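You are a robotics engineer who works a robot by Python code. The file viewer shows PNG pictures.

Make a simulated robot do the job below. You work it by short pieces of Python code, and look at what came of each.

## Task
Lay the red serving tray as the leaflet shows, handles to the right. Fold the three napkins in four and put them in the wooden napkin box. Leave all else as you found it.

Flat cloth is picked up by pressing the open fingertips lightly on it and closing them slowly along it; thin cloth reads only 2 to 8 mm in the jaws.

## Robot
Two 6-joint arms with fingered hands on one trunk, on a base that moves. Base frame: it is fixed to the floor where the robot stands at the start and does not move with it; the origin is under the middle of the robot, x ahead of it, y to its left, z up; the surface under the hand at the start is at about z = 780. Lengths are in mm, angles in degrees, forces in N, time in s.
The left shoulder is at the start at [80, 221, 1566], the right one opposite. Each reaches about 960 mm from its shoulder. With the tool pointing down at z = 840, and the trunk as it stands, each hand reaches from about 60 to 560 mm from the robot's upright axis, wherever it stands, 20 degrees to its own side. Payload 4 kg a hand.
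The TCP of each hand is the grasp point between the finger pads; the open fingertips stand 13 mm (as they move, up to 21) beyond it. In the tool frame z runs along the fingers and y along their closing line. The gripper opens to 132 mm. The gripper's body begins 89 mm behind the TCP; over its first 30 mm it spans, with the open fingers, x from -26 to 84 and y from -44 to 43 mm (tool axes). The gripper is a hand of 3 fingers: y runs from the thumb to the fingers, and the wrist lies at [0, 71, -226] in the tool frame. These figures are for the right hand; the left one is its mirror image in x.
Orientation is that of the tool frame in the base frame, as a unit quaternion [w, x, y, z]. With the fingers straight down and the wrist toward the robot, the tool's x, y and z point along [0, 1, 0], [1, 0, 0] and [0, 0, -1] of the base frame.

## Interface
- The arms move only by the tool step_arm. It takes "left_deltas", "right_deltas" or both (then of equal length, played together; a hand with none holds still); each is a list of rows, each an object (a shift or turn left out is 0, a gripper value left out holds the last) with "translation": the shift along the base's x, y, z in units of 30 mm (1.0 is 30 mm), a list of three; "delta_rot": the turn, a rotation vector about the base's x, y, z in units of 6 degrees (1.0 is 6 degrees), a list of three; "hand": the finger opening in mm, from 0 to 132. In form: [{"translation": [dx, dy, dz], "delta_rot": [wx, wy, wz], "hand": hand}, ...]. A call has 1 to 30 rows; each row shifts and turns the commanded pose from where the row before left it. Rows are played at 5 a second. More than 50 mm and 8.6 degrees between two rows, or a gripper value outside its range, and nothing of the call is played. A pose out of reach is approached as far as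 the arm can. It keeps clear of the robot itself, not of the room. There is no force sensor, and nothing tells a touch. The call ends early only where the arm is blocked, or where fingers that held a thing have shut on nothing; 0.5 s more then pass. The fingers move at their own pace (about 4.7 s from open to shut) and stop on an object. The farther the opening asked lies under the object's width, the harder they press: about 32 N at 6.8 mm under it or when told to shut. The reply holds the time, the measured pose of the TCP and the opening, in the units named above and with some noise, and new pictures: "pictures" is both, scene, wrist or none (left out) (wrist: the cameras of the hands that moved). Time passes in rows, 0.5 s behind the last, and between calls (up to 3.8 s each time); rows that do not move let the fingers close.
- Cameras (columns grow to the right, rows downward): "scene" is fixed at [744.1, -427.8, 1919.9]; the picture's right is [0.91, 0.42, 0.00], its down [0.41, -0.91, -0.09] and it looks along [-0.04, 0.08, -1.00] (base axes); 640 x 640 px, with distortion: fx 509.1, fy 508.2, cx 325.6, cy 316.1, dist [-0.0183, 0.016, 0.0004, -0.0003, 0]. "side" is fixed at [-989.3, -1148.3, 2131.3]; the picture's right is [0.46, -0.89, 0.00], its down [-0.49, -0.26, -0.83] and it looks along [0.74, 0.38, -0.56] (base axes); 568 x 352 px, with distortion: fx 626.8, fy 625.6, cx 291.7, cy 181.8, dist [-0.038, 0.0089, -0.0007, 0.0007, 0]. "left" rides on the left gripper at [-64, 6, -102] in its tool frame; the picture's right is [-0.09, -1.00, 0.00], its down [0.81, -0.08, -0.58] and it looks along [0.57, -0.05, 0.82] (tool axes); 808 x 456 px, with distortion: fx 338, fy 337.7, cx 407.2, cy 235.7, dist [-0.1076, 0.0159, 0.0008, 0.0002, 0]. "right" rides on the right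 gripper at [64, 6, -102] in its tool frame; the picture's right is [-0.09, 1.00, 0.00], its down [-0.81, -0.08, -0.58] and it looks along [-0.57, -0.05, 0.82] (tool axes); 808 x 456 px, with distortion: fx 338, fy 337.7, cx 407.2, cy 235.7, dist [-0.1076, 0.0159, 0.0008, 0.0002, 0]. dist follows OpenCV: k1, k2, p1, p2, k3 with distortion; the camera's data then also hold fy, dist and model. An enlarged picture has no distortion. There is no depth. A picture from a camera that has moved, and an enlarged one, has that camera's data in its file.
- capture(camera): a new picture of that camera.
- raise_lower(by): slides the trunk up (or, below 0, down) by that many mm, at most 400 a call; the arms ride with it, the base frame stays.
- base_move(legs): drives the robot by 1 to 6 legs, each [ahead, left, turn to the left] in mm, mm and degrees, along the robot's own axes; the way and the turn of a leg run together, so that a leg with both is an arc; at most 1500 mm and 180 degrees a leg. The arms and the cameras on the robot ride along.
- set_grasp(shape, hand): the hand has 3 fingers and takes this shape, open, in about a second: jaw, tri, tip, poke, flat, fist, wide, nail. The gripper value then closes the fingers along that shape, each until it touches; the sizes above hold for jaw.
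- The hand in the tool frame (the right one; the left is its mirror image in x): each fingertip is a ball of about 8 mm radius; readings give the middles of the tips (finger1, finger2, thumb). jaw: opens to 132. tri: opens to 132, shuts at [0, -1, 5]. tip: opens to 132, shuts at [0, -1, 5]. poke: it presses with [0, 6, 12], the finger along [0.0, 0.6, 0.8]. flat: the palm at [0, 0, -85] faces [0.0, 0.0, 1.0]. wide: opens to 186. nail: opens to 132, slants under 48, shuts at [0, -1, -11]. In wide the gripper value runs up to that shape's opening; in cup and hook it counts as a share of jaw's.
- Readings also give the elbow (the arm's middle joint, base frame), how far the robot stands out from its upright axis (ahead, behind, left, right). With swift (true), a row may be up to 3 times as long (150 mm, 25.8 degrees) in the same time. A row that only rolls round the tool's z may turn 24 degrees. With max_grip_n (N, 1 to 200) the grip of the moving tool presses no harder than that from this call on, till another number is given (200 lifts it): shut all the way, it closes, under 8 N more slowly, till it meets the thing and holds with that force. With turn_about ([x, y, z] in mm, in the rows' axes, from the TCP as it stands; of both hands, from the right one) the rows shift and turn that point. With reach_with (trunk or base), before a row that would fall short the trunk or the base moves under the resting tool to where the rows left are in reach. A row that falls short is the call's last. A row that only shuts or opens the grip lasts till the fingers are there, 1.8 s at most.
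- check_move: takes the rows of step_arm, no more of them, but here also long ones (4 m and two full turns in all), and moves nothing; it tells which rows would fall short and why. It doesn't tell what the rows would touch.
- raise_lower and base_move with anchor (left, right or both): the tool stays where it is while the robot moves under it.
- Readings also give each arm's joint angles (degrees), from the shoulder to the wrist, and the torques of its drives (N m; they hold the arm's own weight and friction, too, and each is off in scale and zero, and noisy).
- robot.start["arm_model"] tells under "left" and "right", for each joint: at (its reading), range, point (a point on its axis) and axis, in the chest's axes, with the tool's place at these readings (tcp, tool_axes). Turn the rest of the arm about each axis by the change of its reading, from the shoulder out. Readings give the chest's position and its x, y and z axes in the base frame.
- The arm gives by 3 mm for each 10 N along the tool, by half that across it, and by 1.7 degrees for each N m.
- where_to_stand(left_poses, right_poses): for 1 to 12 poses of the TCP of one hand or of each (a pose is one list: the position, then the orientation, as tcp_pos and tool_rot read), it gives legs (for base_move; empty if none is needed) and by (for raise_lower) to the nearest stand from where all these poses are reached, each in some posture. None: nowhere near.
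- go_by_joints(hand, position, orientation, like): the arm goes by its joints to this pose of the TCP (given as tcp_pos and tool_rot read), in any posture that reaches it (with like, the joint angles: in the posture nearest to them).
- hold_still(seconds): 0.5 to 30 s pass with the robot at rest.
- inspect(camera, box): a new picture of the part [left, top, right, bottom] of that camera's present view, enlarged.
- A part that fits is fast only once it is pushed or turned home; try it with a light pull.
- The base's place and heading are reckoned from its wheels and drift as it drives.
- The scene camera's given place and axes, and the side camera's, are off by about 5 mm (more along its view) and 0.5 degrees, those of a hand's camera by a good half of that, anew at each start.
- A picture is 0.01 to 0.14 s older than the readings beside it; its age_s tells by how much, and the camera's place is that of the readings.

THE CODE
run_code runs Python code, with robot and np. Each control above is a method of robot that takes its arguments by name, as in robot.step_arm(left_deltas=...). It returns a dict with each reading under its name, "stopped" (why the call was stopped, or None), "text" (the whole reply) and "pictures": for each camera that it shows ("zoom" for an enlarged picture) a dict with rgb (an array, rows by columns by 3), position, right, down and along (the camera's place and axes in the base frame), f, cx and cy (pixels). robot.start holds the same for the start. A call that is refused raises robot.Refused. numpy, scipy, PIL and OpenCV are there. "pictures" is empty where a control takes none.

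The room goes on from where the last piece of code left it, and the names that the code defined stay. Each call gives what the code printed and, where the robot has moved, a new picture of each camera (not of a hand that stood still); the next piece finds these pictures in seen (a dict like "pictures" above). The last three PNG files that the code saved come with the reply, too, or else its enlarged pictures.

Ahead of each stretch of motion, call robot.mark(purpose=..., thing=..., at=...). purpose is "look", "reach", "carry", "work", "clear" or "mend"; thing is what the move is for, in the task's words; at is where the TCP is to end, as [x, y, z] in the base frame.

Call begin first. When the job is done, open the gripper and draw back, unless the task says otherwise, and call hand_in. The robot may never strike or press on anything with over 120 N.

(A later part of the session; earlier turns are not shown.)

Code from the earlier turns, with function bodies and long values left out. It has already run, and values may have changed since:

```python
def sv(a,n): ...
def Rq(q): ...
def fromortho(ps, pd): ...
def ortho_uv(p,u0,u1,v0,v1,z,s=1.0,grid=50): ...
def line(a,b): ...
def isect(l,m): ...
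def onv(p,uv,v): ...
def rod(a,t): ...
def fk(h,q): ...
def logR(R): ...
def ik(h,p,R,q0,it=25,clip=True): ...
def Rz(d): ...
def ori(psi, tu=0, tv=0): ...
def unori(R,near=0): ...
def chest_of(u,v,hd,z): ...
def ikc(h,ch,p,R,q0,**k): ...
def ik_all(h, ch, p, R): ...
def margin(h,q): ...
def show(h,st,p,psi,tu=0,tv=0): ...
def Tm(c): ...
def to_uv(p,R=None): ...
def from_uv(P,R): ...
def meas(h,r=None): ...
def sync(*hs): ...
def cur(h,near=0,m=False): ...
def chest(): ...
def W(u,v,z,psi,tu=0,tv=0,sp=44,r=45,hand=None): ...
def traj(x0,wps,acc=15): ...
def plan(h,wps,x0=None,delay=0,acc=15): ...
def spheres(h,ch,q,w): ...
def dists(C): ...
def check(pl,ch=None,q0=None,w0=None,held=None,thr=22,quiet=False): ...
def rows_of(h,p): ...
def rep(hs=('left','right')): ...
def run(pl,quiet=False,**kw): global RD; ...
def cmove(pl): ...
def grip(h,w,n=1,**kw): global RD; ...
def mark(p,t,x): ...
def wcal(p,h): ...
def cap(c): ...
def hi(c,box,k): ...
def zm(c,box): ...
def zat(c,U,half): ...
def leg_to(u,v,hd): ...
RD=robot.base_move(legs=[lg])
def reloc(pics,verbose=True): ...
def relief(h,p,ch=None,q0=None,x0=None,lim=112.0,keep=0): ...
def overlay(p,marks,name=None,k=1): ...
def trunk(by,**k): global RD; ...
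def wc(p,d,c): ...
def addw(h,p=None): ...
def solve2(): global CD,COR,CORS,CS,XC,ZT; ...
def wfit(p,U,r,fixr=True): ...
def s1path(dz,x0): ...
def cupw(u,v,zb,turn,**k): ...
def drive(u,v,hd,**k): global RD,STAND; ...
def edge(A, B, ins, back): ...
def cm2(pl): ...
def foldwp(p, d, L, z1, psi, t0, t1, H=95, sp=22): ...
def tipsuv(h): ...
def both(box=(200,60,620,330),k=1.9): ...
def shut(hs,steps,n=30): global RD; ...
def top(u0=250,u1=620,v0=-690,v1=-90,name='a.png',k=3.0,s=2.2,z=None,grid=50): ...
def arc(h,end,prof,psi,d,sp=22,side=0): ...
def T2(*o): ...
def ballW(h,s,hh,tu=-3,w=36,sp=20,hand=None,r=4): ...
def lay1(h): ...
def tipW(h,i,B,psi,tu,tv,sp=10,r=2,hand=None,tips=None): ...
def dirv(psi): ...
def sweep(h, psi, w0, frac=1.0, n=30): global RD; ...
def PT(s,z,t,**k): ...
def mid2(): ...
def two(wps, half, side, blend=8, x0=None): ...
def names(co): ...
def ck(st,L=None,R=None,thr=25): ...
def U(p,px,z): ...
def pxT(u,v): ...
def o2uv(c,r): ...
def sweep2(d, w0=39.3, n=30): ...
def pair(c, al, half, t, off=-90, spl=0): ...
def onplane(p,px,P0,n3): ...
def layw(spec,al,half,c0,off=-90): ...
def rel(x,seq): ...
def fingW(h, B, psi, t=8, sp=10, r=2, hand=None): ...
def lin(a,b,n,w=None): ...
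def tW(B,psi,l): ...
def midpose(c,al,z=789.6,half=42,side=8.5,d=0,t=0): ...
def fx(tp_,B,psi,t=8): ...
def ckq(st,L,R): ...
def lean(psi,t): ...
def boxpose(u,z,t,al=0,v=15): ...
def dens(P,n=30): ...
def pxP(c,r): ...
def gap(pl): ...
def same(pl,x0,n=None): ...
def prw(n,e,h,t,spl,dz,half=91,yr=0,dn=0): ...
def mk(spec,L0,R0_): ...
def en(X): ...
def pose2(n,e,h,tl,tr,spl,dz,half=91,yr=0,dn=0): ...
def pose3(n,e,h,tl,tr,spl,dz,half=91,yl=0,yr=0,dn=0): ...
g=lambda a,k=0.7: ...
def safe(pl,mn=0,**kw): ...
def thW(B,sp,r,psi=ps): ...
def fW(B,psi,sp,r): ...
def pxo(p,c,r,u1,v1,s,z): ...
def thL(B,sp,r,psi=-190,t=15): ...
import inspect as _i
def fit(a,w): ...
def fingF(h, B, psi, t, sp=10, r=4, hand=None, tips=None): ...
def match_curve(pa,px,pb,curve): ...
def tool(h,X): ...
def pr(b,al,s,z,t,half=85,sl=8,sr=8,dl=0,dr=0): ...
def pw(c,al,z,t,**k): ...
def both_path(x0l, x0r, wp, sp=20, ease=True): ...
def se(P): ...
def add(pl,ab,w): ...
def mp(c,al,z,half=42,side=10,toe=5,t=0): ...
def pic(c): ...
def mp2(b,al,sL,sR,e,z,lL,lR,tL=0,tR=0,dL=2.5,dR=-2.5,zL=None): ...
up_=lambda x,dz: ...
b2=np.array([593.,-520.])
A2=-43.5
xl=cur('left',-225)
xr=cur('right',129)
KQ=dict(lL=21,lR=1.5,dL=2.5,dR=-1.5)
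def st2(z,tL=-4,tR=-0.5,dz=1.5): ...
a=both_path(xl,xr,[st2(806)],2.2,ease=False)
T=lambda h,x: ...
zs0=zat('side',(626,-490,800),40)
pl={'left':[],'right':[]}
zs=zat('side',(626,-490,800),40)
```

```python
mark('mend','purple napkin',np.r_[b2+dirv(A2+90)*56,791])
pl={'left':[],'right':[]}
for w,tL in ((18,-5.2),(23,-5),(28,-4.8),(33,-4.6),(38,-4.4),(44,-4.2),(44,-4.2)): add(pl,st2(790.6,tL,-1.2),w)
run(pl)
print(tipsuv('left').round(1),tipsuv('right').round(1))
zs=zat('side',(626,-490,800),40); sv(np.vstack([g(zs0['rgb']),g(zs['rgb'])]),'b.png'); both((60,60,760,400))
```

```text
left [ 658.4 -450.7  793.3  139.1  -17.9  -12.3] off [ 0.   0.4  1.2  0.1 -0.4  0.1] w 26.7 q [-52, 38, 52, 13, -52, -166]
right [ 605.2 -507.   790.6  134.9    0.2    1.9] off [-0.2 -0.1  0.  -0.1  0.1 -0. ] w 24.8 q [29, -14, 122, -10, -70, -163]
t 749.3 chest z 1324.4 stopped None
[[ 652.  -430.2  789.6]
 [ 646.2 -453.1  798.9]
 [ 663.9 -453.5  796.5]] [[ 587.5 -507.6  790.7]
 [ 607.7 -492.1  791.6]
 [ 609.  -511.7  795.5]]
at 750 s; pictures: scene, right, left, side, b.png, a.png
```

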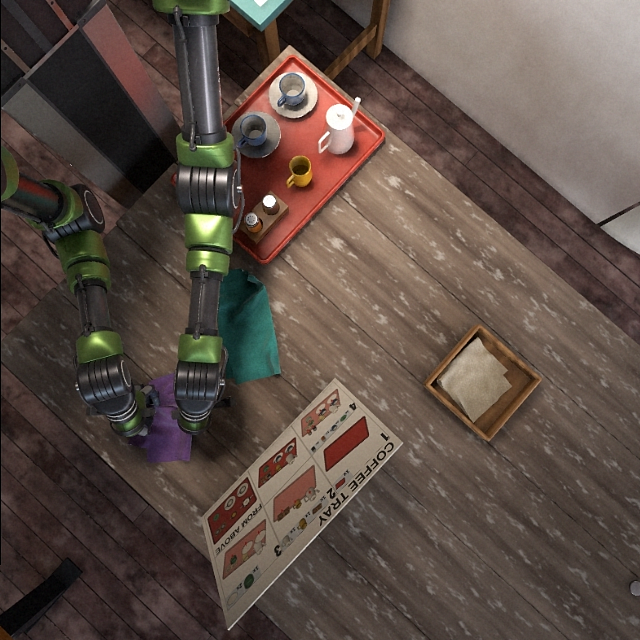

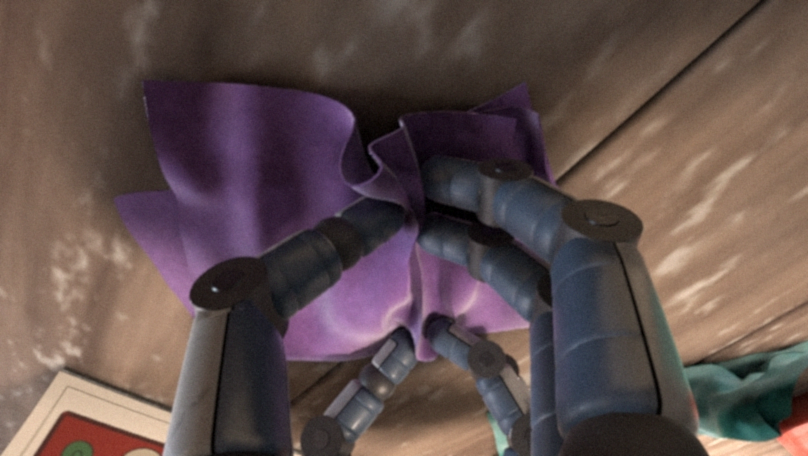

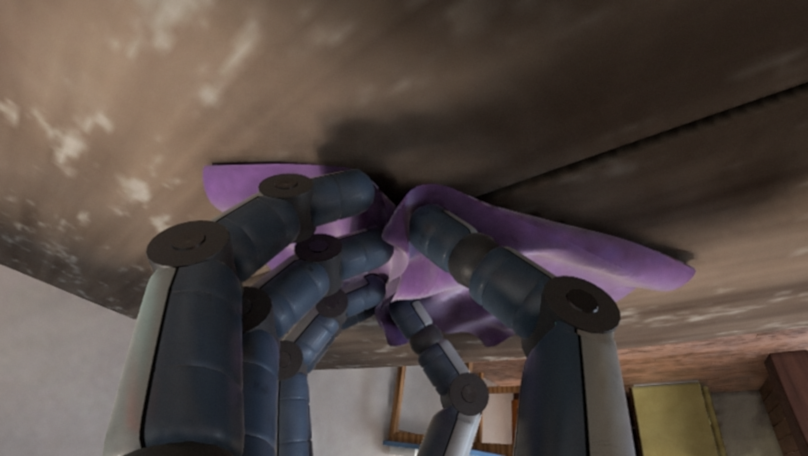

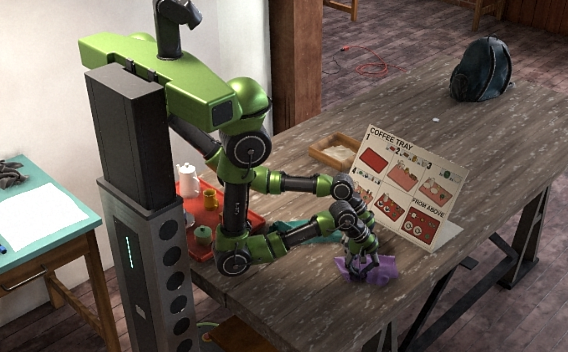

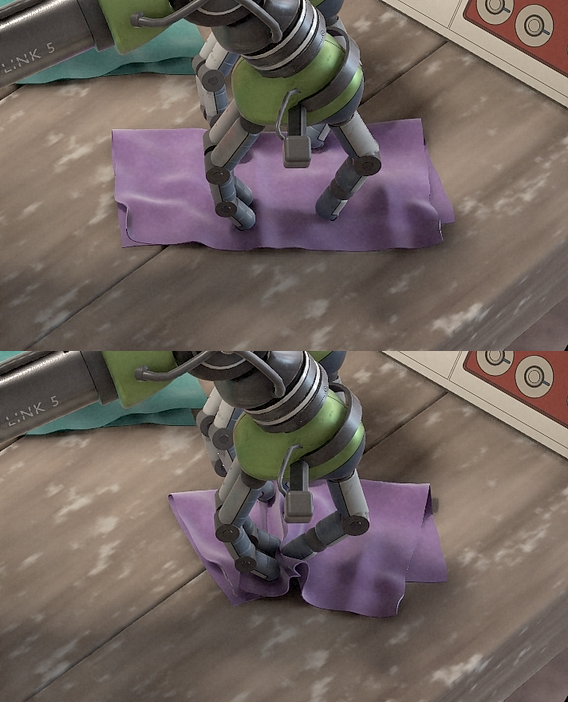

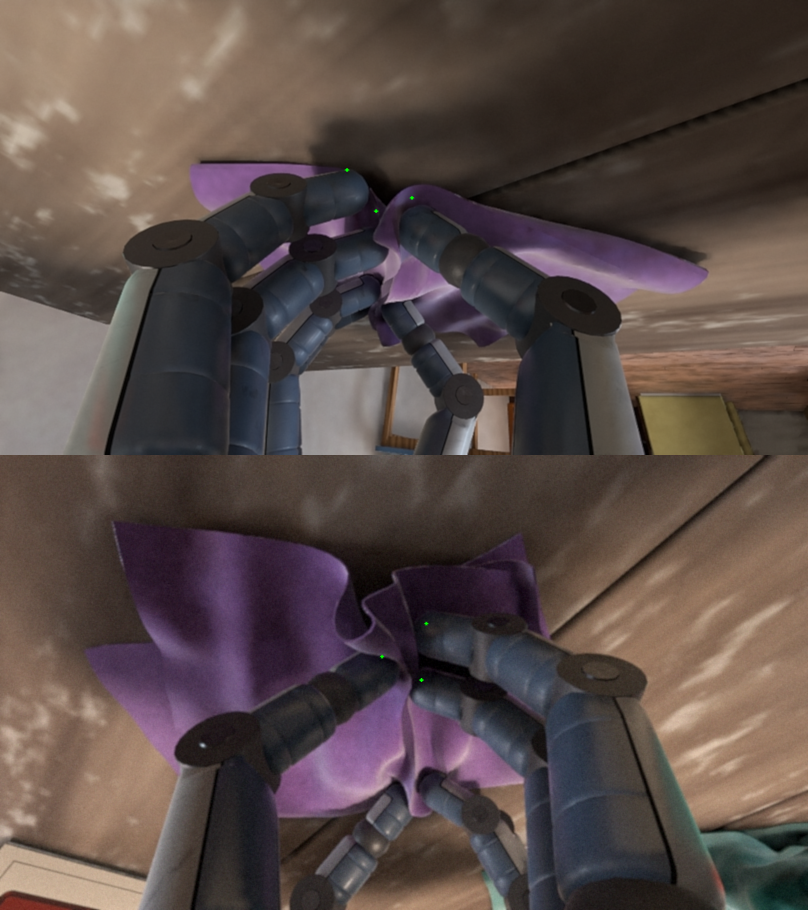

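```python
r_=robot.capture(camera='side')
print([ (k,r_[k]) for k in r_ if 'width' in k or 'fingertips' in k or 'tcp_pos' in k or k=='clock'])
print(RD['text'][:400])
zs=zat('side',(600,-490,800),24); sv(g(zs['rgb'],0.6),'b.png')
zl=zm('left',(280,140,560,360)); zr=zm('right',(280,60,600,380)); sv(np.vstack([g(zl['rgb'],0.55),g(zr['rgb'],0.55)]),'a.png'); p=top(470,800,-650,-330,'c.png',k=4,s=2.6)
```

```text
[]
clock: 749.3
left_tcp_pos: [505.6, -621.2, 793.3]
left_tool_rot: [-0.188, -0.272, 0.944, -0.005]
left_width: 26.7
left_shape: jaw
left_fingertips: [[-12.2, 18.1, 1.1], [11.0, 8.0, -1.0], [-0.1, -5.6, -4.0]]
left_joint angles: [-52.1, 37.5, 0.0, 52.2, 12.8, -52.0, -166.3]
left_joint torques: [1.25, 17.33, -0.73, 6.0, -0.41, 0.55, -0.27]
left_elbow: [422.0, -217.0, 1050.0]
right_tcp_pos: [438.3, -65
at 750 s; pictures: b.png, a.png, c.png
```

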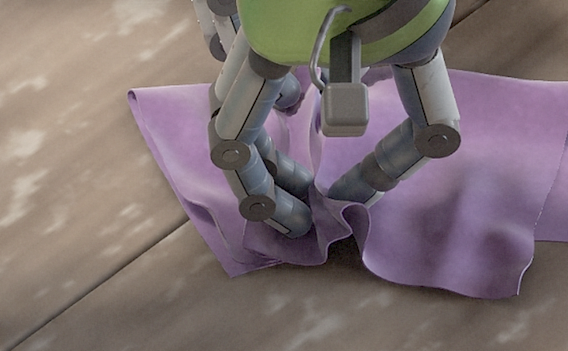

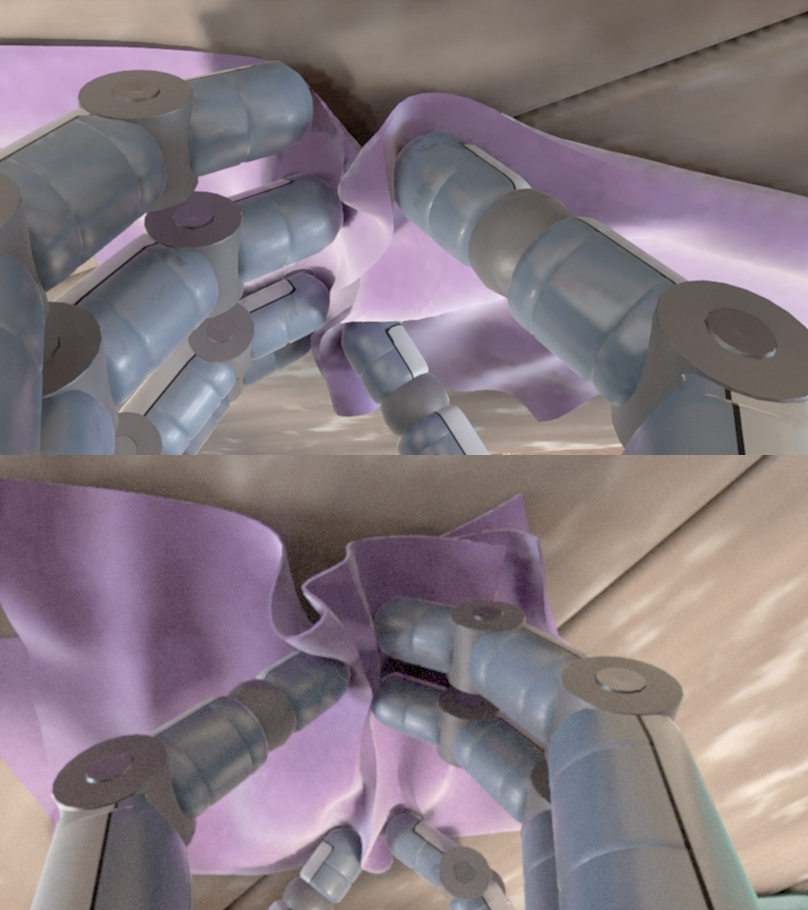

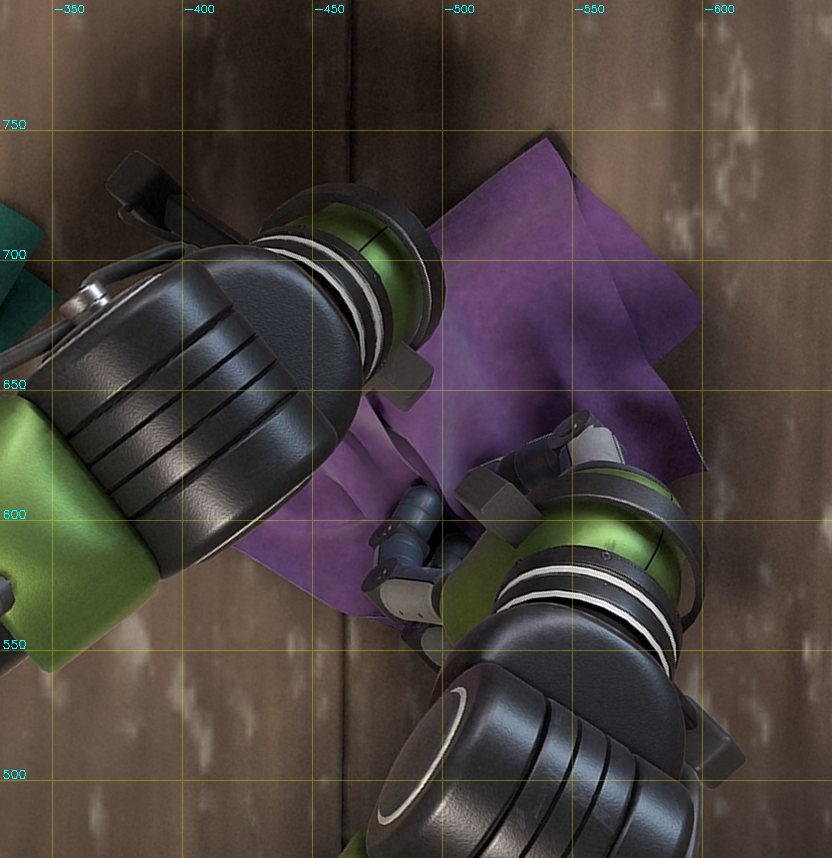

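```python
pl={'left':[],'right':[]}
for z in (795,797.5,797.5,797.5,797.5): add(pl,st2(z,-4.2,-1.2),44)
run(pl)
print(tipsuv('left').round(1),tipsuv('right').round(1),RD['left_fingertips'],RD['right_fingertips'])
zs=zat('side',(626,-490,800),40); sv(g(zs['rgb']),'b.png'); both((60,30,760,400))
```

```text
left [ 658.2 -451.1  798.1  139.   -17.9  -12.3] off [-0.2  0.  -0.9 -0.  -0.4  0.1] w 18.3 q [-52, 37, 54, 13, -53, -166]
right [ 605.3 -506.8  797.4  134.9    0.2    1.9] off [-0.1  0.1 -0.1 -0.1  0.1 -0. ] w 33.5 q [29, -14, 123, -10, -71, -163]
t 751.6 chest z 1324.7 stopped None
[[ 648.4 -429.6  791. ]
 [ 640.4 -451.9  798.2]
 [ 670.1 -463.6  794.1]] [[ 579.2 -498.3  792. ]
 [ 596.5 -481.2  792.2]
 [ 622.9 -523.8  793.3]] [[-12.0, 20.9, 5.1], [11.3, 12.7, 5.5], [0.4, -17.5, 2.7]] [[12.6, 24.3, 5.6], [-11.8, 24.2, 6.0], [-0.4, -24.6, 3.6]]
at 752 s; pictures: scene, right, left, side, b.png, a.png
```

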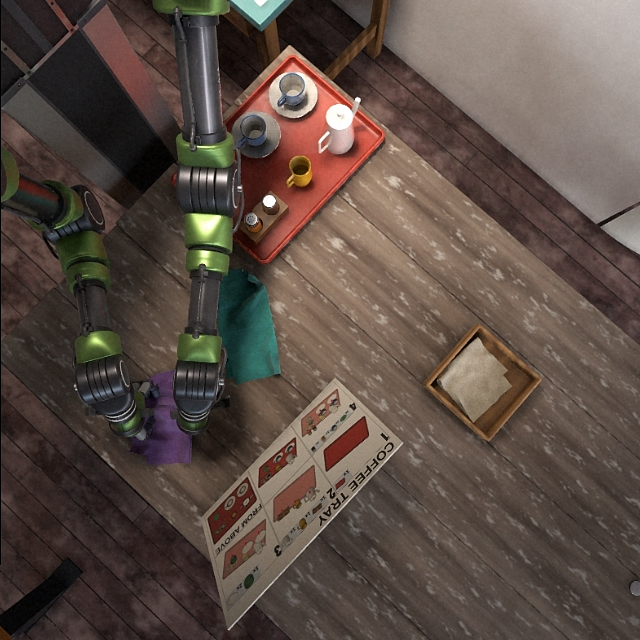

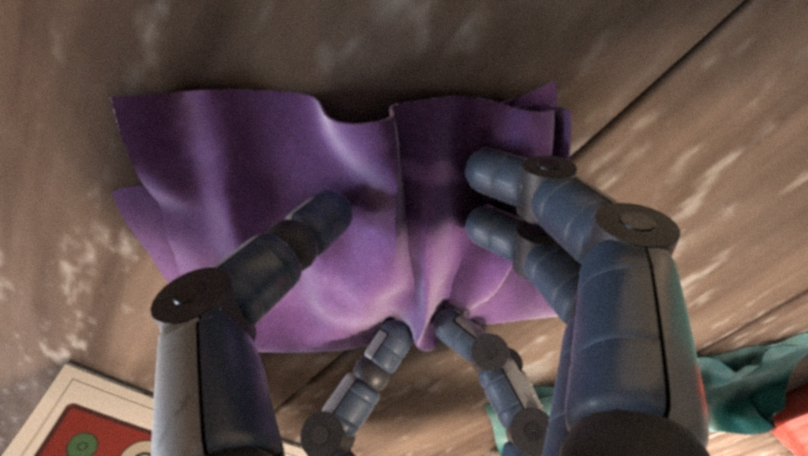

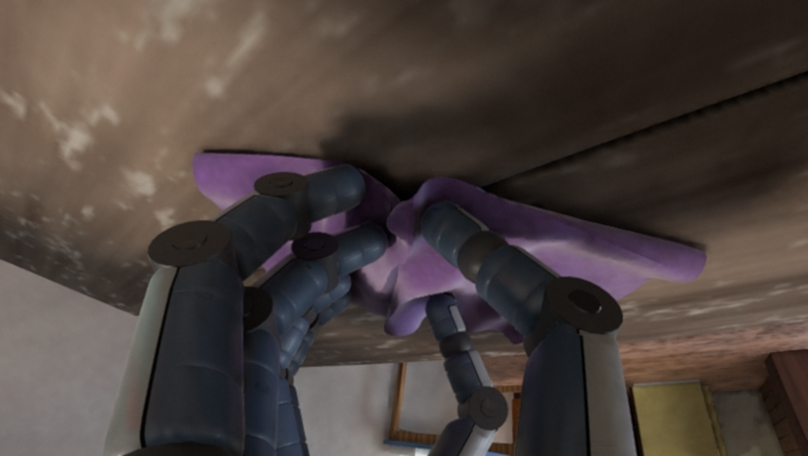

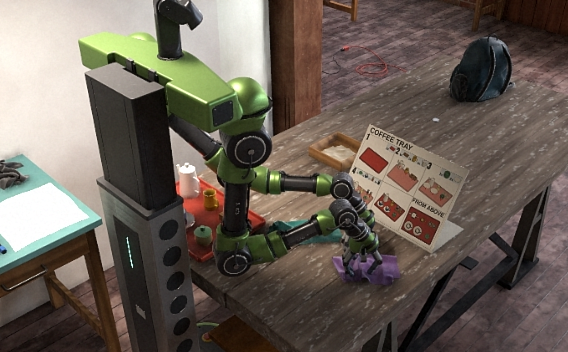

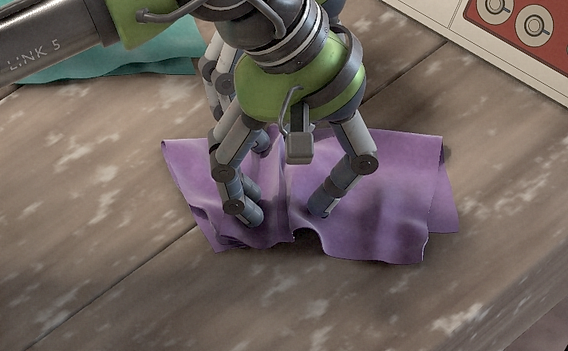

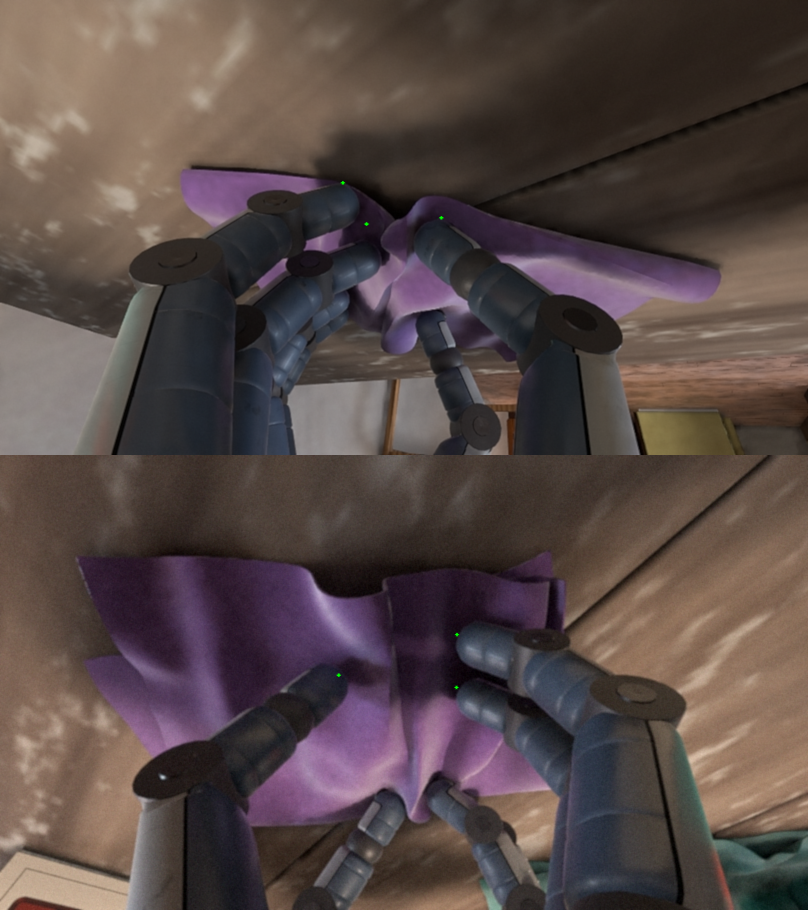

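```python
print(RD['text'][:2500])
zs=zat('side',(590,-480,795),22); sv(g(zs['rgb'],0.6),'b.png')
zr=zm('right',(370,60,650,230)); zl=zm('left',(170,120,520,360)); sv(np.vstack([g(zr['rgb'],0.55),g(zl['rgb'],0.55)]),'a.png')
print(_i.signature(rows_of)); print(rows_of('left',pl['left'])[0][:3])
```

```text
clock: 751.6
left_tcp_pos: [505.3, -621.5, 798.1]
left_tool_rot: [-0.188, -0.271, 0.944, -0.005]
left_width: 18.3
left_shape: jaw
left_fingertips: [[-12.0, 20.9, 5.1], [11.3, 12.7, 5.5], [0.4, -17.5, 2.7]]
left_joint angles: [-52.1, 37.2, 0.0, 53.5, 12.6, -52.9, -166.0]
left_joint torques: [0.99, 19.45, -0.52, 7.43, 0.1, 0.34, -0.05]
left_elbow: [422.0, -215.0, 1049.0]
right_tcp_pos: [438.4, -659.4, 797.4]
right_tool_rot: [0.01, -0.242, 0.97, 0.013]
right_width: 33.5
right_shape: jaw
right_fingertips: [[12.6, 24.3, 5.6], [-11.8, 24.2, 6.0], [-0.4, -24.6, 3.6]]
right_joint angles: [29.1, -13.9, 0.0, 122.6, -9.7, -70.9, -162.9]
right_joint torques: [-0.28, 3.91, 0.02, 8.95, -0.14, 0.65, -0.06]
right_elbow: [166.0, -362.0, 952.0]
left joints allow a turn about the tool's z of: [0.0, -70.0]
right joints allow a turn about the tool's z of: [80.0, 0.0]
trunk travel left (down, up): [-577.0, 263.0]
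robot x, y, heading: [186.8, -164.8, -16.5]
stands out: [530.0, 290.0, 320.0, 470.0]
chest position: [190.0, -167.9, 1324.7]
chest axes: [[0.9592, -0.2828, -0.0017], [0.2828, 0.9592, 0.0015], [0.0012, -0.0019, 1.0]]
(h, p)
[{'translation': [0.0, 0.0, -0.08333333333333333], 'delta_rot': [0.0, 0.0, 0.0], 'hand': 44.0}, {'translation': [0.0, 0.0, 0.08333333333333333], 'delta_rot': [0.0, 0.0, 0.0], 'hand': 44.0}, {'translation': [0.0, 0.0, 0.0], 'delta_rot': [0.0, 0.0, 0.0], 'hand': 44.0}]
at 752 s; pictures: b.png, a.png
```

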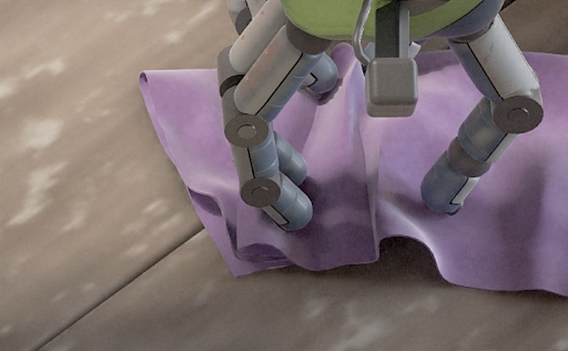

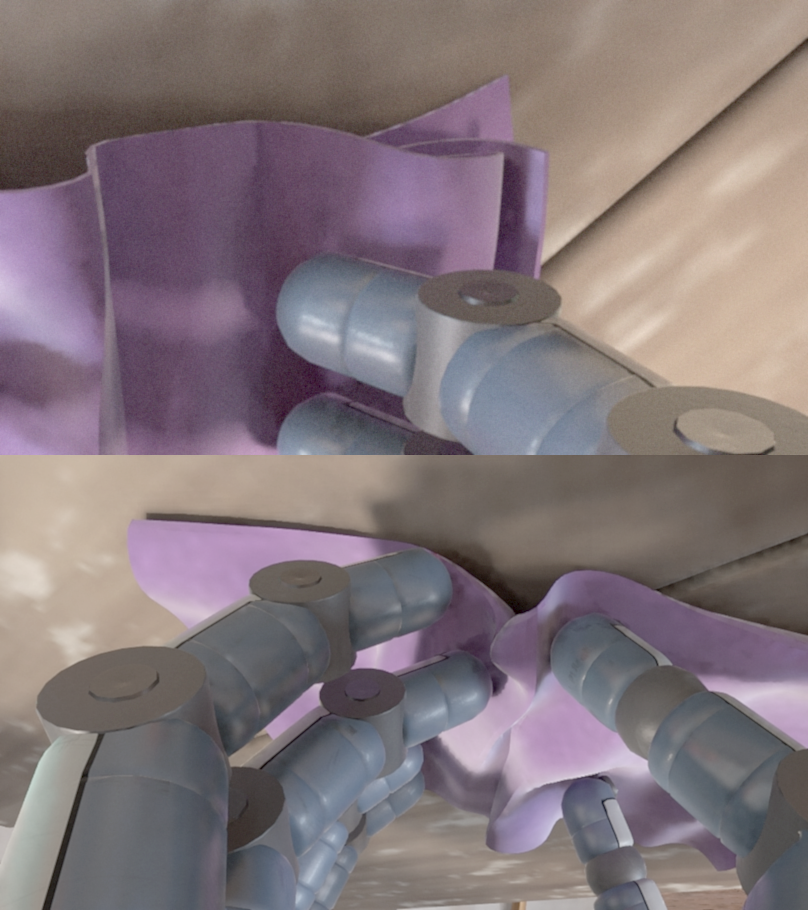

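```python
pl={'left':[],'right':[]}
for z in (802,812,824,832): add(pl,st2(z,-2,-1.2),44)
mark('mend','purple napkin',np.r_[b2+dirv(A2+90)*56,832]); run(pl)
print(RD['left_fingertips'],RD['right_fingertips'])
zs=zat('side',(626,-490,800),34); sv(g(zs['rgb'],0.6),'b.png')
zl=zm('left',(170,70,690,363)); zr=zm('right',(130,20,680,330)); sv(np.vstack([g(zl['rgb'],0.6),g(zr['rgb'],0.6)]),'a.png'); p=top(470,800,-650,-330,'c.png',k=4,s=2.6)
```

```text
left [ 658.5 -450.9  832.2  139.2  -16.2  -14. ] off [ 0.1  0.2 -1.3  0.2 -0.3 -0.1] w 45.0 q [-52, 35, 62, 11, -57, -164]
right [ 605.6 -506.9  831.3  134.9    0.2    1.9] off [ 0.2  0.  -0.7 -0.1  0.1 -0. ] w 45.3 q [29, -12, 127, -10, -77, -164]
t 753.3 chest z 1324.7 stopped None
[[-12.1, 30.4, 5.5], [12.3, 30.4, 4.9], [-0.1, -31.1, 3.8]] [[12.9, 29.9, 5.3], [-12.4, 29.8, 5.3], [0.2, -31.1, 3.6]]
at 753 s; pictures: scene, right, left, side, b.png, a.png, c.png
```

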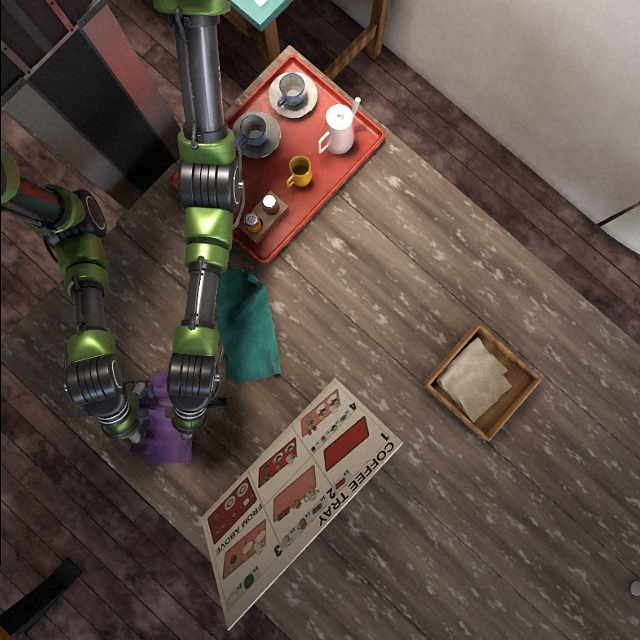

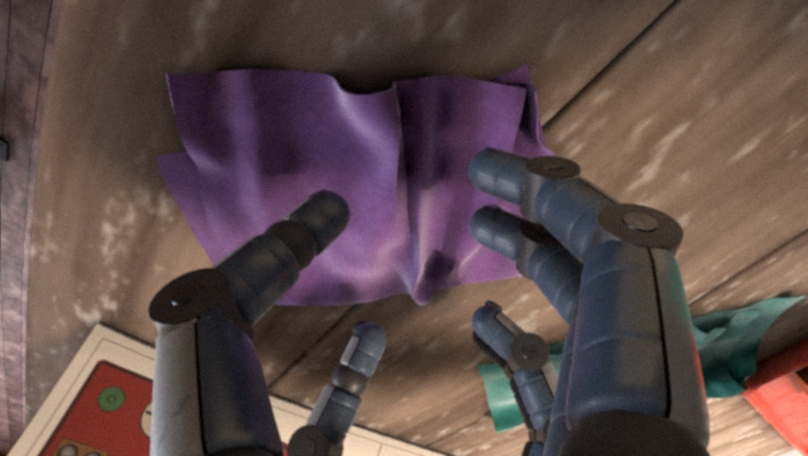

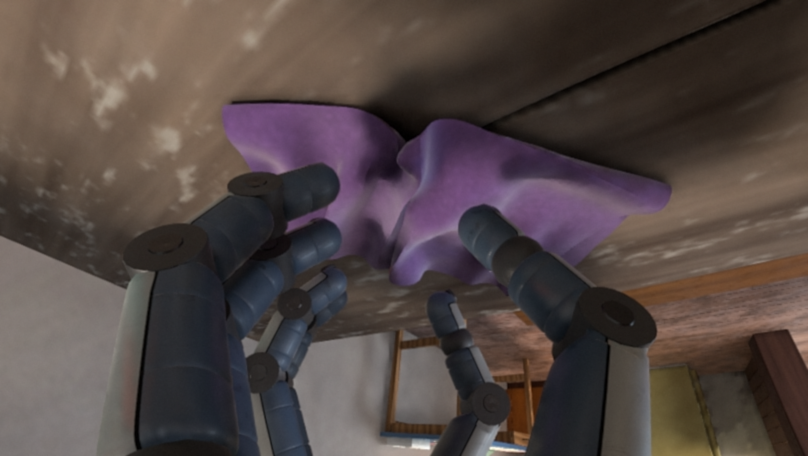

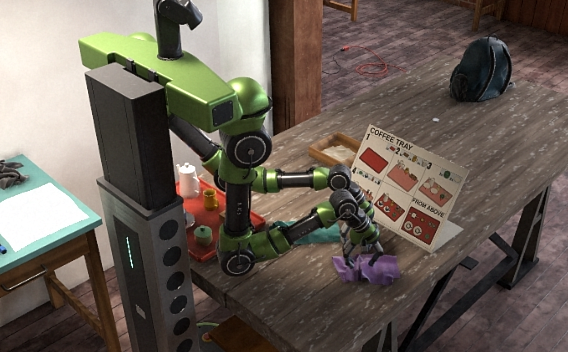

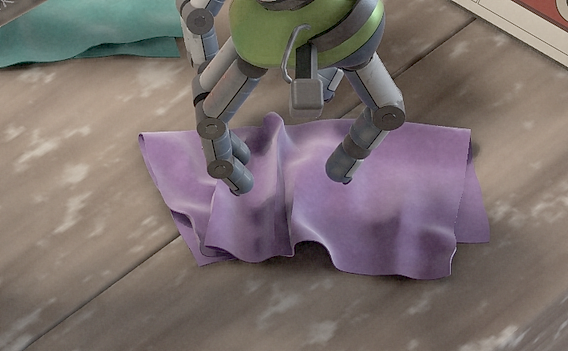

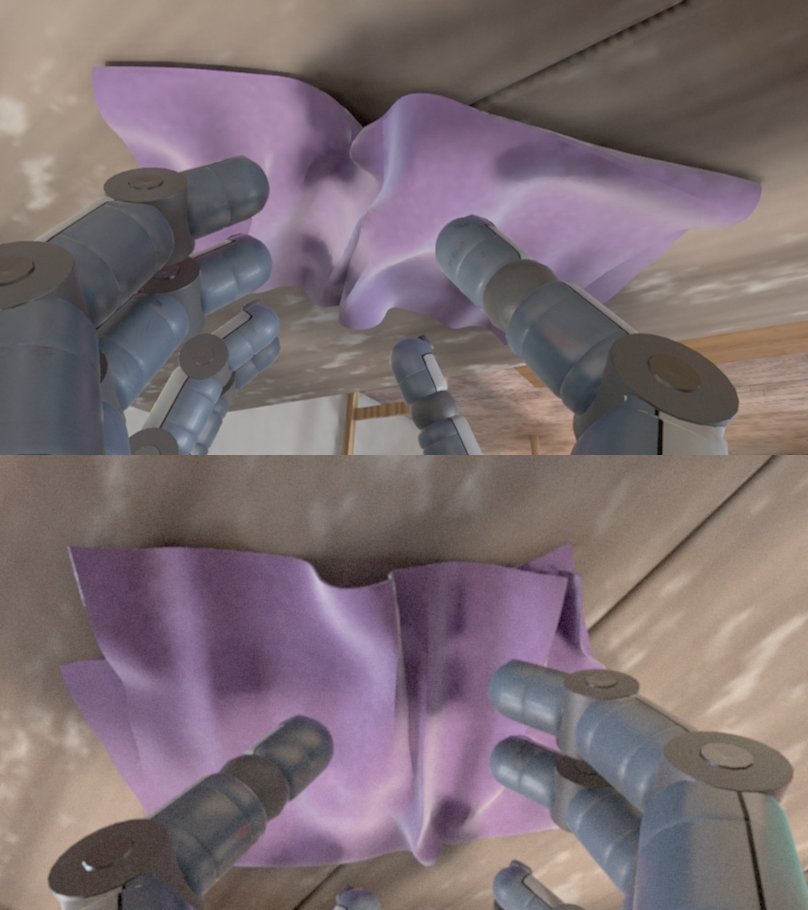

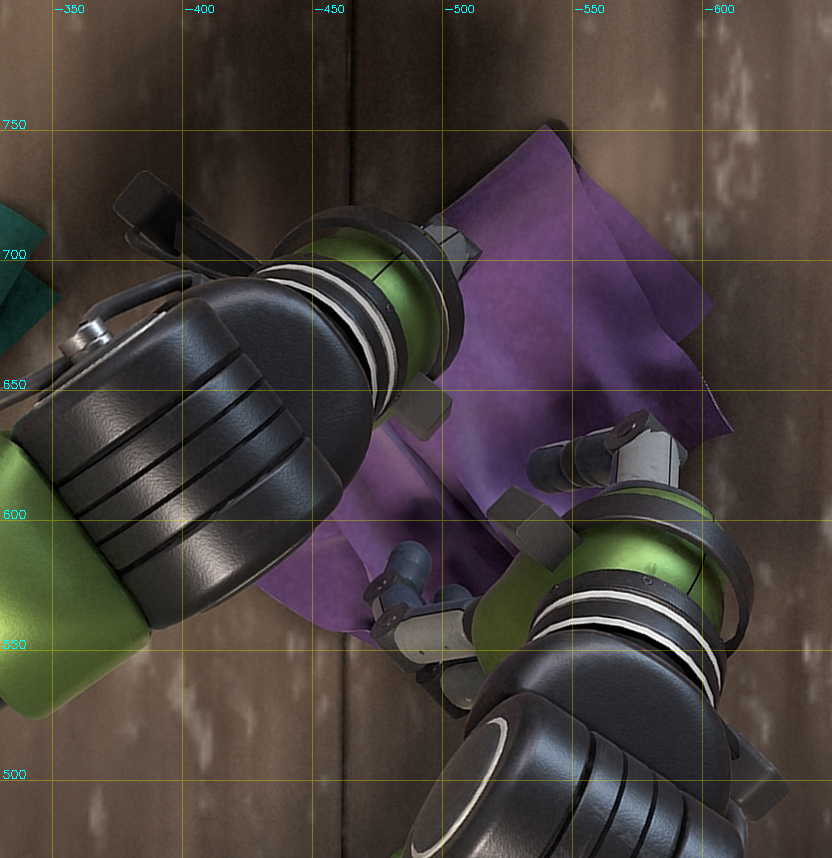

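```python
n2=dirv(A2+90); e2=dirv(A2)
def se(P): P=np.array(P)[:2]-b2; return (float(round(P@n2,1)),float(round(P@e2,1)))
def P2(s,e,z): return np.r_[b2+n2*s+e2*e,z]
for nm,o in (('Fn',((zs,(141,133)),(zl,(93,70)))),('Ff',((zs,(470,130)),(zl,(760,190)))),('C',((zs,(490,241)),(zr,(60,210)))),('B',((zs,(451,277)),(zr,(69,92)))),('Dc',((zs,(200,266)),(zr,(571,89)))),
             ('pleat end',((zs,(208,245)),(zr,(568,122)))),('ridge hem',((zs,(294,248)),(zr,(393,120)))),('ridge fold',((zs,(275,113)),(zr,(430,408))))):
    X,e=T2(*o); print(nm,X,se(X),e)
for px in ((160,185),(172,210),(190,248),(215,185),(208,220),(335,268),(400,277)): X=U(zs,px,787); print(px,X,se(X))
```

```text
Fn [ 603.9 -391.4  789.7] (100.8, -80.6) [0.3, 0.3]
Ff [ 751.6 -538.5  789.6] (95.8, 127.8) [0.5, 0.5]
C [ 680.6 -605.8  783.7] (-1.9, 122.6) [1.5, 1.5]
B [ 633.6 -611.2  790. ] (-38.2, 92.2) [0.6, 0.6]
Dc [ 538.2 -495.7  787.7] (-20.1, -56.5) [0.1, 0.1]
pleat end [ 545.6 -494.4  799.6] (-14.1, -52.0) [0.6, 0.6]
ridge hem [ 577.2 -534.5  801.8] (-21.4, -1.5) [0.9, 0.9]
ridge fold [ 633.6 -472.6  835.8] (62.3, -3.2) [0.6, 0.6]
(160, 185) [ 577.4 -430.1  787. ] (54.5, -73.2)
(172, 210) [ 565.1 -450.5  787. ] (31.2, -68.1)
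(190, 248) [ 546.8 -480.6  787. ] (-3.2, -60.6)
(215, 185) [ 601.3 -454.6  787. ] (53.2, -39.0)
(208, 220) [ 573.6 -472.2  787. ] (21.3, -47.0)
(335, 268) [ 594.5 -554.6  787. ] (-24.1, 24.9)
(400, 277) [ 615.6 -587.5  787. ] (-33.4, 62.9)
at 753 s; pictures: none, as the robot has not moved
```

```python
def tipP(h,i,B,psi,ln,le):
    t=np.array(RD[h+'_fingertips']); t=t[:2].mean(0) if i=='f' else t[i]
    l=n2*ln+e2*le; P=np.array(B,float)-ori(psi,*l)@t
    return np.r_[P,psi,l]
st=(222.9,-107.9,0.3,1324.7)
for lL,tL in ((21,-10),(25,-10),(18,-8)):
  for lR in (0,6):
    for (sl,el),(sr,er) in (((42,-59),(-12,48)),((46,-112),(-8,64))):
        L=tipP('left',2,P2(sl,el,787),-221,-lL,tL); R=tipP('right','f',P2(sr,er,786.5),133,lR,8)
        print(lL,tL,lR,ckq(st,L,R))
```

```text
21 -10 0 L[-58, 27, 71, 9, -64, -157] m14 R[35, -8, 115, -10, -60, -166] m5 {'l:table': (-2, 'tip', 0), 'r:table': (-3, 'tip', 0)} arms (19, 'flange', 'wrist', 0)
21 -10 0 L[-59, 18, 84, 8, -69, -155] m16 R[35, -6, 112, -10, -60, -166] m6 {'l:table': (-2, 'tip', 0), 'r:table': (-3, 'tip', 0)} arms (38, 'flange', 'fore', 0)
21 -10 6 L[-58, 27, 71, 9, -64, -157] m14 R[39, -9, 115, -2, -58, -169] m2 {'l:table': (-2, 'tip', 0), 'r:table': (-4, 'tip', 0)} arms (39, 'flange', 'wrist', 0)
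21 -10 6 L[-59, 18, 84, 8, -69, -155] m16 R[39, -6, 112, -2, -58, -169] m3 {'l:table': (-2, 'tip', 0), 'r:table': (-4, 'tip', 0)} arms (53, 'flange', 'fore', 0)
25 -10 0 L[-57, 26, 71, 13, -63, -158] m13 R[35, -8, 115, -10, -60, -166] m5 {'l:table': (-2, 'tip', 0), 'r:table': (-3, 'tip', 0)} arms (30, 'flange', 'wrist', 0)
25 -10 0 L[-58, 17, 84, 12, -67, -156] m15 R[35, -6, 112, -10, -60, -166] m6 {'l:table': (-2, 'tip', 0), 'r:table': (-3, 'tip', 0)} arms (49, 'palm', 'fore', 0)
25 -10 6 L[-57, 26, 71, 13, -63, -158] m13 R[39, -9, 115, -2, -58, -169] m2 {'l:table': (-2, 'tip', 0), 'r:table': (-4, 'tip', 0)} arms (42, 'fing', 'fing', 0)
25 -10 6 L[-58, 17, 84, 12, -67, -156] m15 R[39, -6, 112, -2, -58, -169] m3 {'l:table': (-2, 'tip', 0), 'r:table': (-4, 'tip', 0)} arms (63, 'palm', 'fore', 0)
18 -8 0 L[-60, 26, 73, 4, -64, -156] m16 R[35, -8, 115, -10, -60, -166] m5 {'l:table': (-2, 'tip', 0), 'r:table': (-3, 'tip', 0)} arms (14, 'flange', 'wrist', 0)
18 -8 0 L[-61, 17, 86, 4, -68, -154] m17 R[35, -6, 112, -10, -60, -166] m6 {'l:table': (-2, 'tip', 0), 'r:table': (-3, 'tip', 0)} arms (30, 'flange', 'fore', 0)
18 -8 6 L[-60, 26, 73, 4, -64, -156] m16 R[39, -9, 115, -2, -58, -169] m2 {'l:table': (-2, 'tip', 0), 'r:table': (-4, 'tip', 0)} arms (33, 'flange', 'wrist', 0)
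18 -8 6 L[-61, 17, 86, 4, -68, -154] m17 R[39, -6, 112, -2, -58, -169] m3 {'l:table': (-2, 'tip', 0), 'r:table': (-4, 'tip', 0)} arms (45, 'flange', 'fore', 0)
at 753 s; pictures: none, as the robot has not moved
```

```python
xl=cur('left',-221); xr=cur('right',135)
def SS(l,r,zl_,zr_): return tipP('left',2,P2(*l,zl_),-221,-21,-10),tipP('right','f',P2(*r,zr_),132,1,8)
pl=both_path(xl,xr,[SS((52,-45),(-2,35),822,818),SS((42,-58),(-8,48),802,802)],14)
for z in (795,790,787): add(pl,SS((42,-58),(-8,48),z+0.6,z-0.6),None)
n0=len(pl['left'])
for k in range(1,9):
    f=k/8; add(pl,SS((42+5*f,-58-44*f),(-8+9*f,48+22*f),787.6,786.4),None)
safe(pl,12); cm2(pl)
mark('mend','purple napkin',pl['left'][-1][0][:3]); run(pl)
print(tipsuv('left').round(1),tipsuv('right').round(1))
zs=zat('side',(626,-490,800),40); sv(g(zs['rgb'],0.6),'b.png'); both((60,20,800,436))
```

```text
left rows 21 ik err 0.0 margin 8 @0 [-52, 35, 62, 11, -58, -164] max step 3 end [-59, 20, 82, 8, -68, -156]
right rows 21 ik err 0.0 margin 7 @9 [35, -8, 117, -10, -62, -165] max step 3 end [34, -5, 111, -11, -60, -163]
  near: {'l:table': (-2, 'tip', 12), 'r:table': (-3, 'tip', 12)} arms (3, 'wrist', 'wrist', 4)
Traceback (most recent call last):
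  File "code320", line 8, in <module>
    safe(pl,12); cm2(pl)
    ~~~~^^^^^^^
  File "code235", line 6, in safe
    assert (m is None or int(m.group(1))>=mn) and max(errs)<2, 'not safe'
           ^^^^^^^^^^^^^^^^^^^^^^^^^^^^^^^^^^^^^^^^^^^^^^^^^^
AssertionError: not safe
at 753 s; pictures: none, as the robot has not moved
```

```python
def SS(l,r,zl_,zr_,lL=22,lR=2,tL=-10): return tipP('left',2,P2(*l,zl_),-221,-lL,tL),tipP('right','f',P2(*r,zr_),132,lR,8)
pl=both_path(xl,xr,[SS((80,-15),(2,10),826,822,24,4,-6),SS((52,-50),(-5,40),818,814,24,3),SS((42,-58),(-8,48),802,802)],14)
for z in (795,790,787): add(pl,SS((42,-58),(-8,48),z+0.6,z-0.6),None)
for k in range(1,9):
    f=k/8; add(pl,SS((42+5*f,-58-44*f),(-8+9*f,48+22*f),787.6,786.4),None)
safe(pl,12); cm2(pl)
mark('mend','purple napkin',pl['left'][-1][0][:3]); run(pl)
print(tipsuv('left').round(1),tipsuv('right').round(1))
zs=zat('side',(626,-490,800),40); sv(g(zs['rgb'],0.6),'b.png'); both((60,20,800,436))
```

```text
left rows 22 ik err 0.0 margin 8 @0 [-52, 35, 62, 12, -58, -164] max step 3 end [-58, 19, 82, 9, -68, -156]
right rows 22 ik err 0.0 margin 7 @8 [36, -8, 119, -8, -63, -165] max step 4 end [35, -5, 111, -10, -60, -164]
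  near: {'l:table': (-2, 'tip', 13), 'r:table': (-3, 'tip', 13)} arms (20, 'wrist', 'wrist', 0)
every row is in reach
left fingertips at the last pose, as now bent (base frame): [[391.0, -498.0, 793.0], [373.0, -510.0, 801.0], [413.0, -556.0, 787.0]]
right fingertips at the last pose, as now bent (base frame): [[447.0, -733.0, 786.0], [469.0, -723.0, 787.0], [483.0, -783.0, 796.0]]
left [ 531.7 -396.4  800.5  139.2  -22.   -10. ] off [ 1.3 -2.   3.6  0.2  0.4 -0.9] w 44.3 q [-59, 19, 83, 9, -68, -156]
right [ 662.2 -588.7  798.5  132.3    7.    -3.9] off [-1.5  0.3  2.8  0.3 -0.2  0.1] w 45.0 q [35, -5, 112, -9, -60, -165]
t 758.1 chest z 1324.8 stopped None
[[ 514.7 -368.2  796.2]
 [ 500.7 -385.8  805.9]
 [ 552.9 -417.7  791.6]] [[ 633.4 -575.8  788.7]
 [ 652.1 -558.8  789.8]
 [ 683.1 -611.9  799. ]]
at 758 s; pictures: scene, right, left, side, b.png, a.png
```

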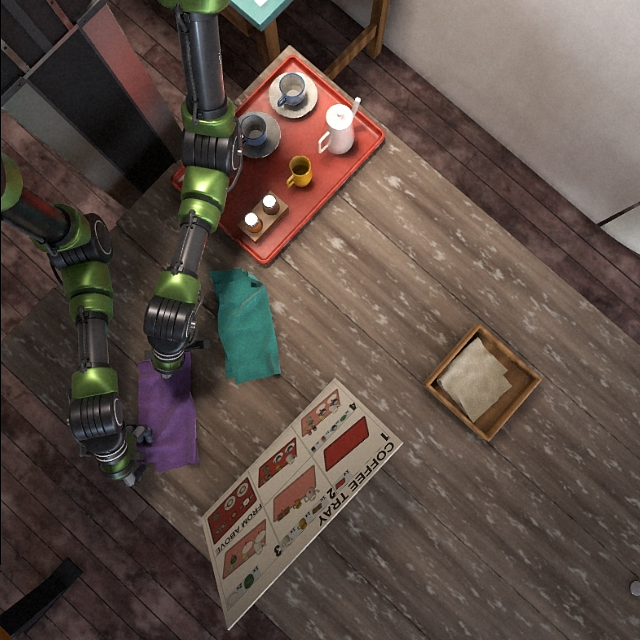

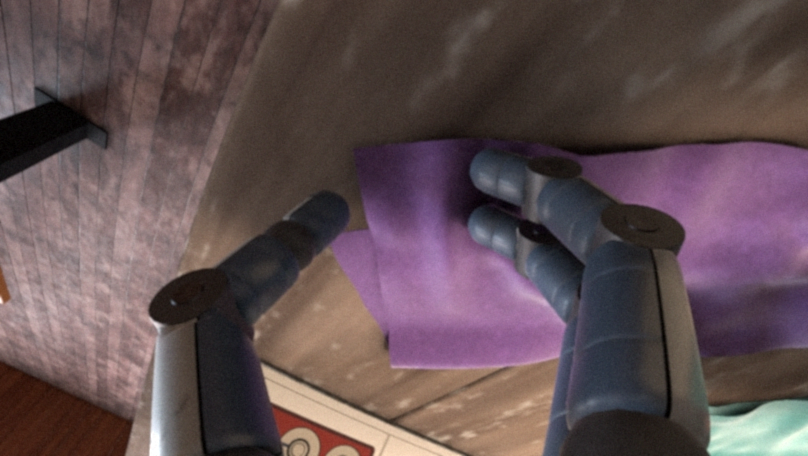

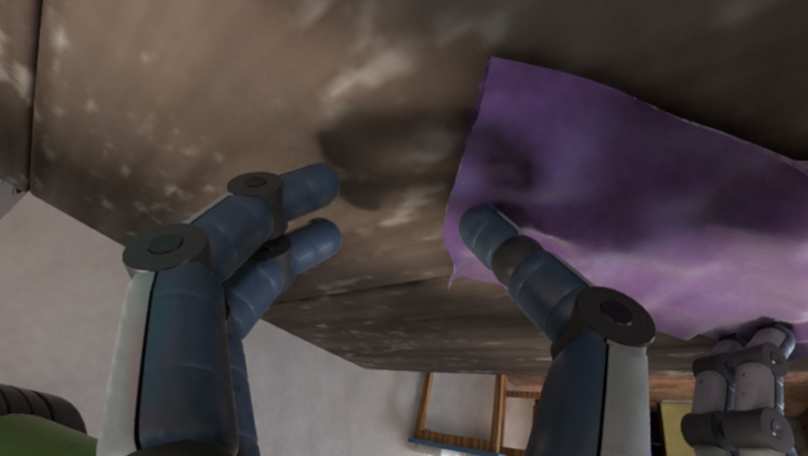

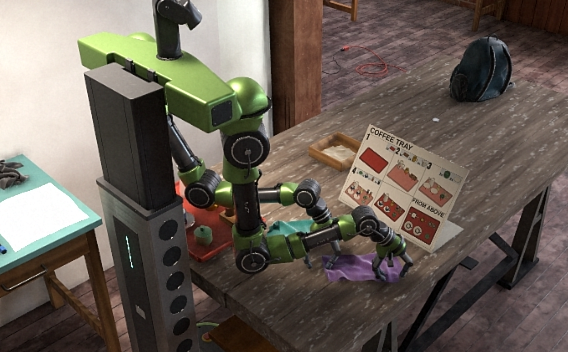

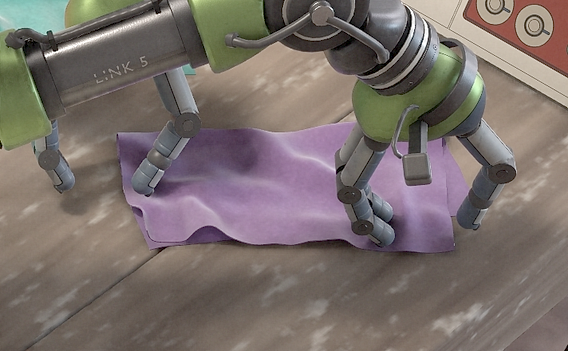

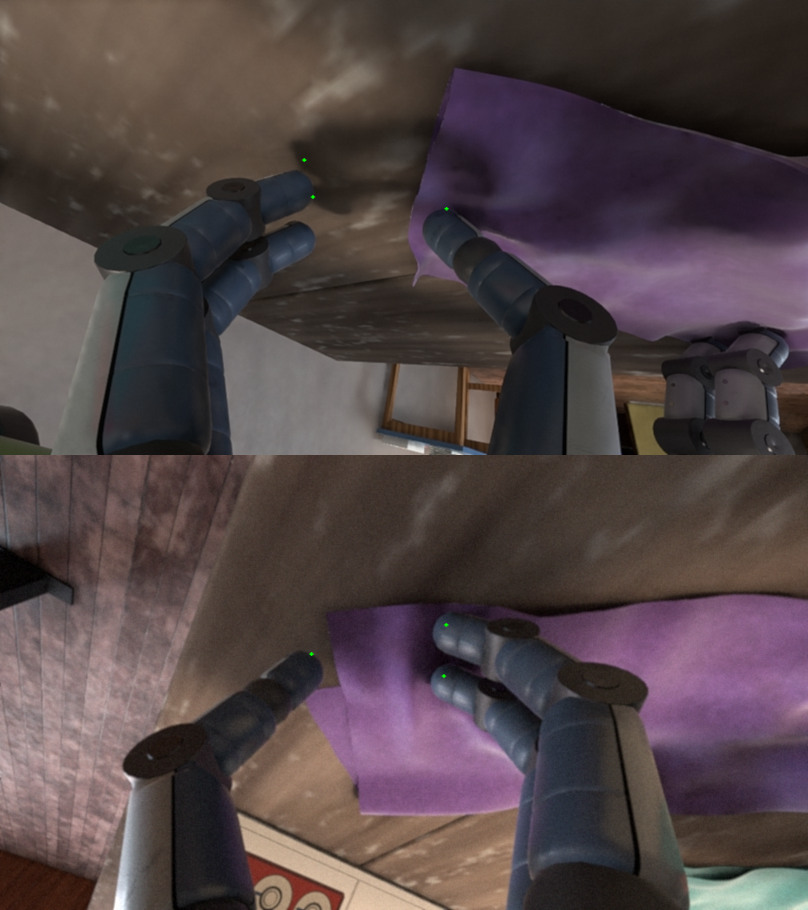

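```python
pL=seen['left']; pR=seen['right']
for nm,p_,px,z in (('Fn',pL,(490,57),790),('Ff',pR,(391,368),791),('B',pR,(355,151),785),('C',pR,(331,236),783),('Dc',zs,(149,250),783),('A',zs,(156,243),788),('Fn',zs,(117,133),790),('B',zs,(455,249),785),('edge',zs,(280,244),787),('fold',zs,(270,131),790)):
    X=U(p_,px,z); print(nm,X,se(X))
p=top(470,800,-650,-330,'c.png',k=4,s=2.6); zs2=zat('side',(545,-460,790),20); sv(g(zs2['rgb'],0.6),'b.png')
```

```text
Fn [ 586.6 -359.9  790. ] (111.7, -114.8)
Ff [ 767.1 -523.4  791. ] (117.4, 128.6)
B [ 664.8 -612.7  785. ] (-17.8, 115.9)
C [ 708.4 -599.6  783. ] (21.7, 138.5)
Dc [ 512.4 -458.7  783. ] (-11.0, -100.7)
A [ 517.2 -460.9  788. ] (-9.3, -95.7)
Fn [ 585.2 -362.5  790. ] (108.9, -114.1)
B [ 663.8 -615.2  785. ] (-20.3, 116.9)
edge [ 579.  -524.1  787. ] (-12.6, -7.3)
fold [ 666.9 -442.8  790. ] (106.9, 0.5)
at 758 s; pictures: c.png, b.png
```

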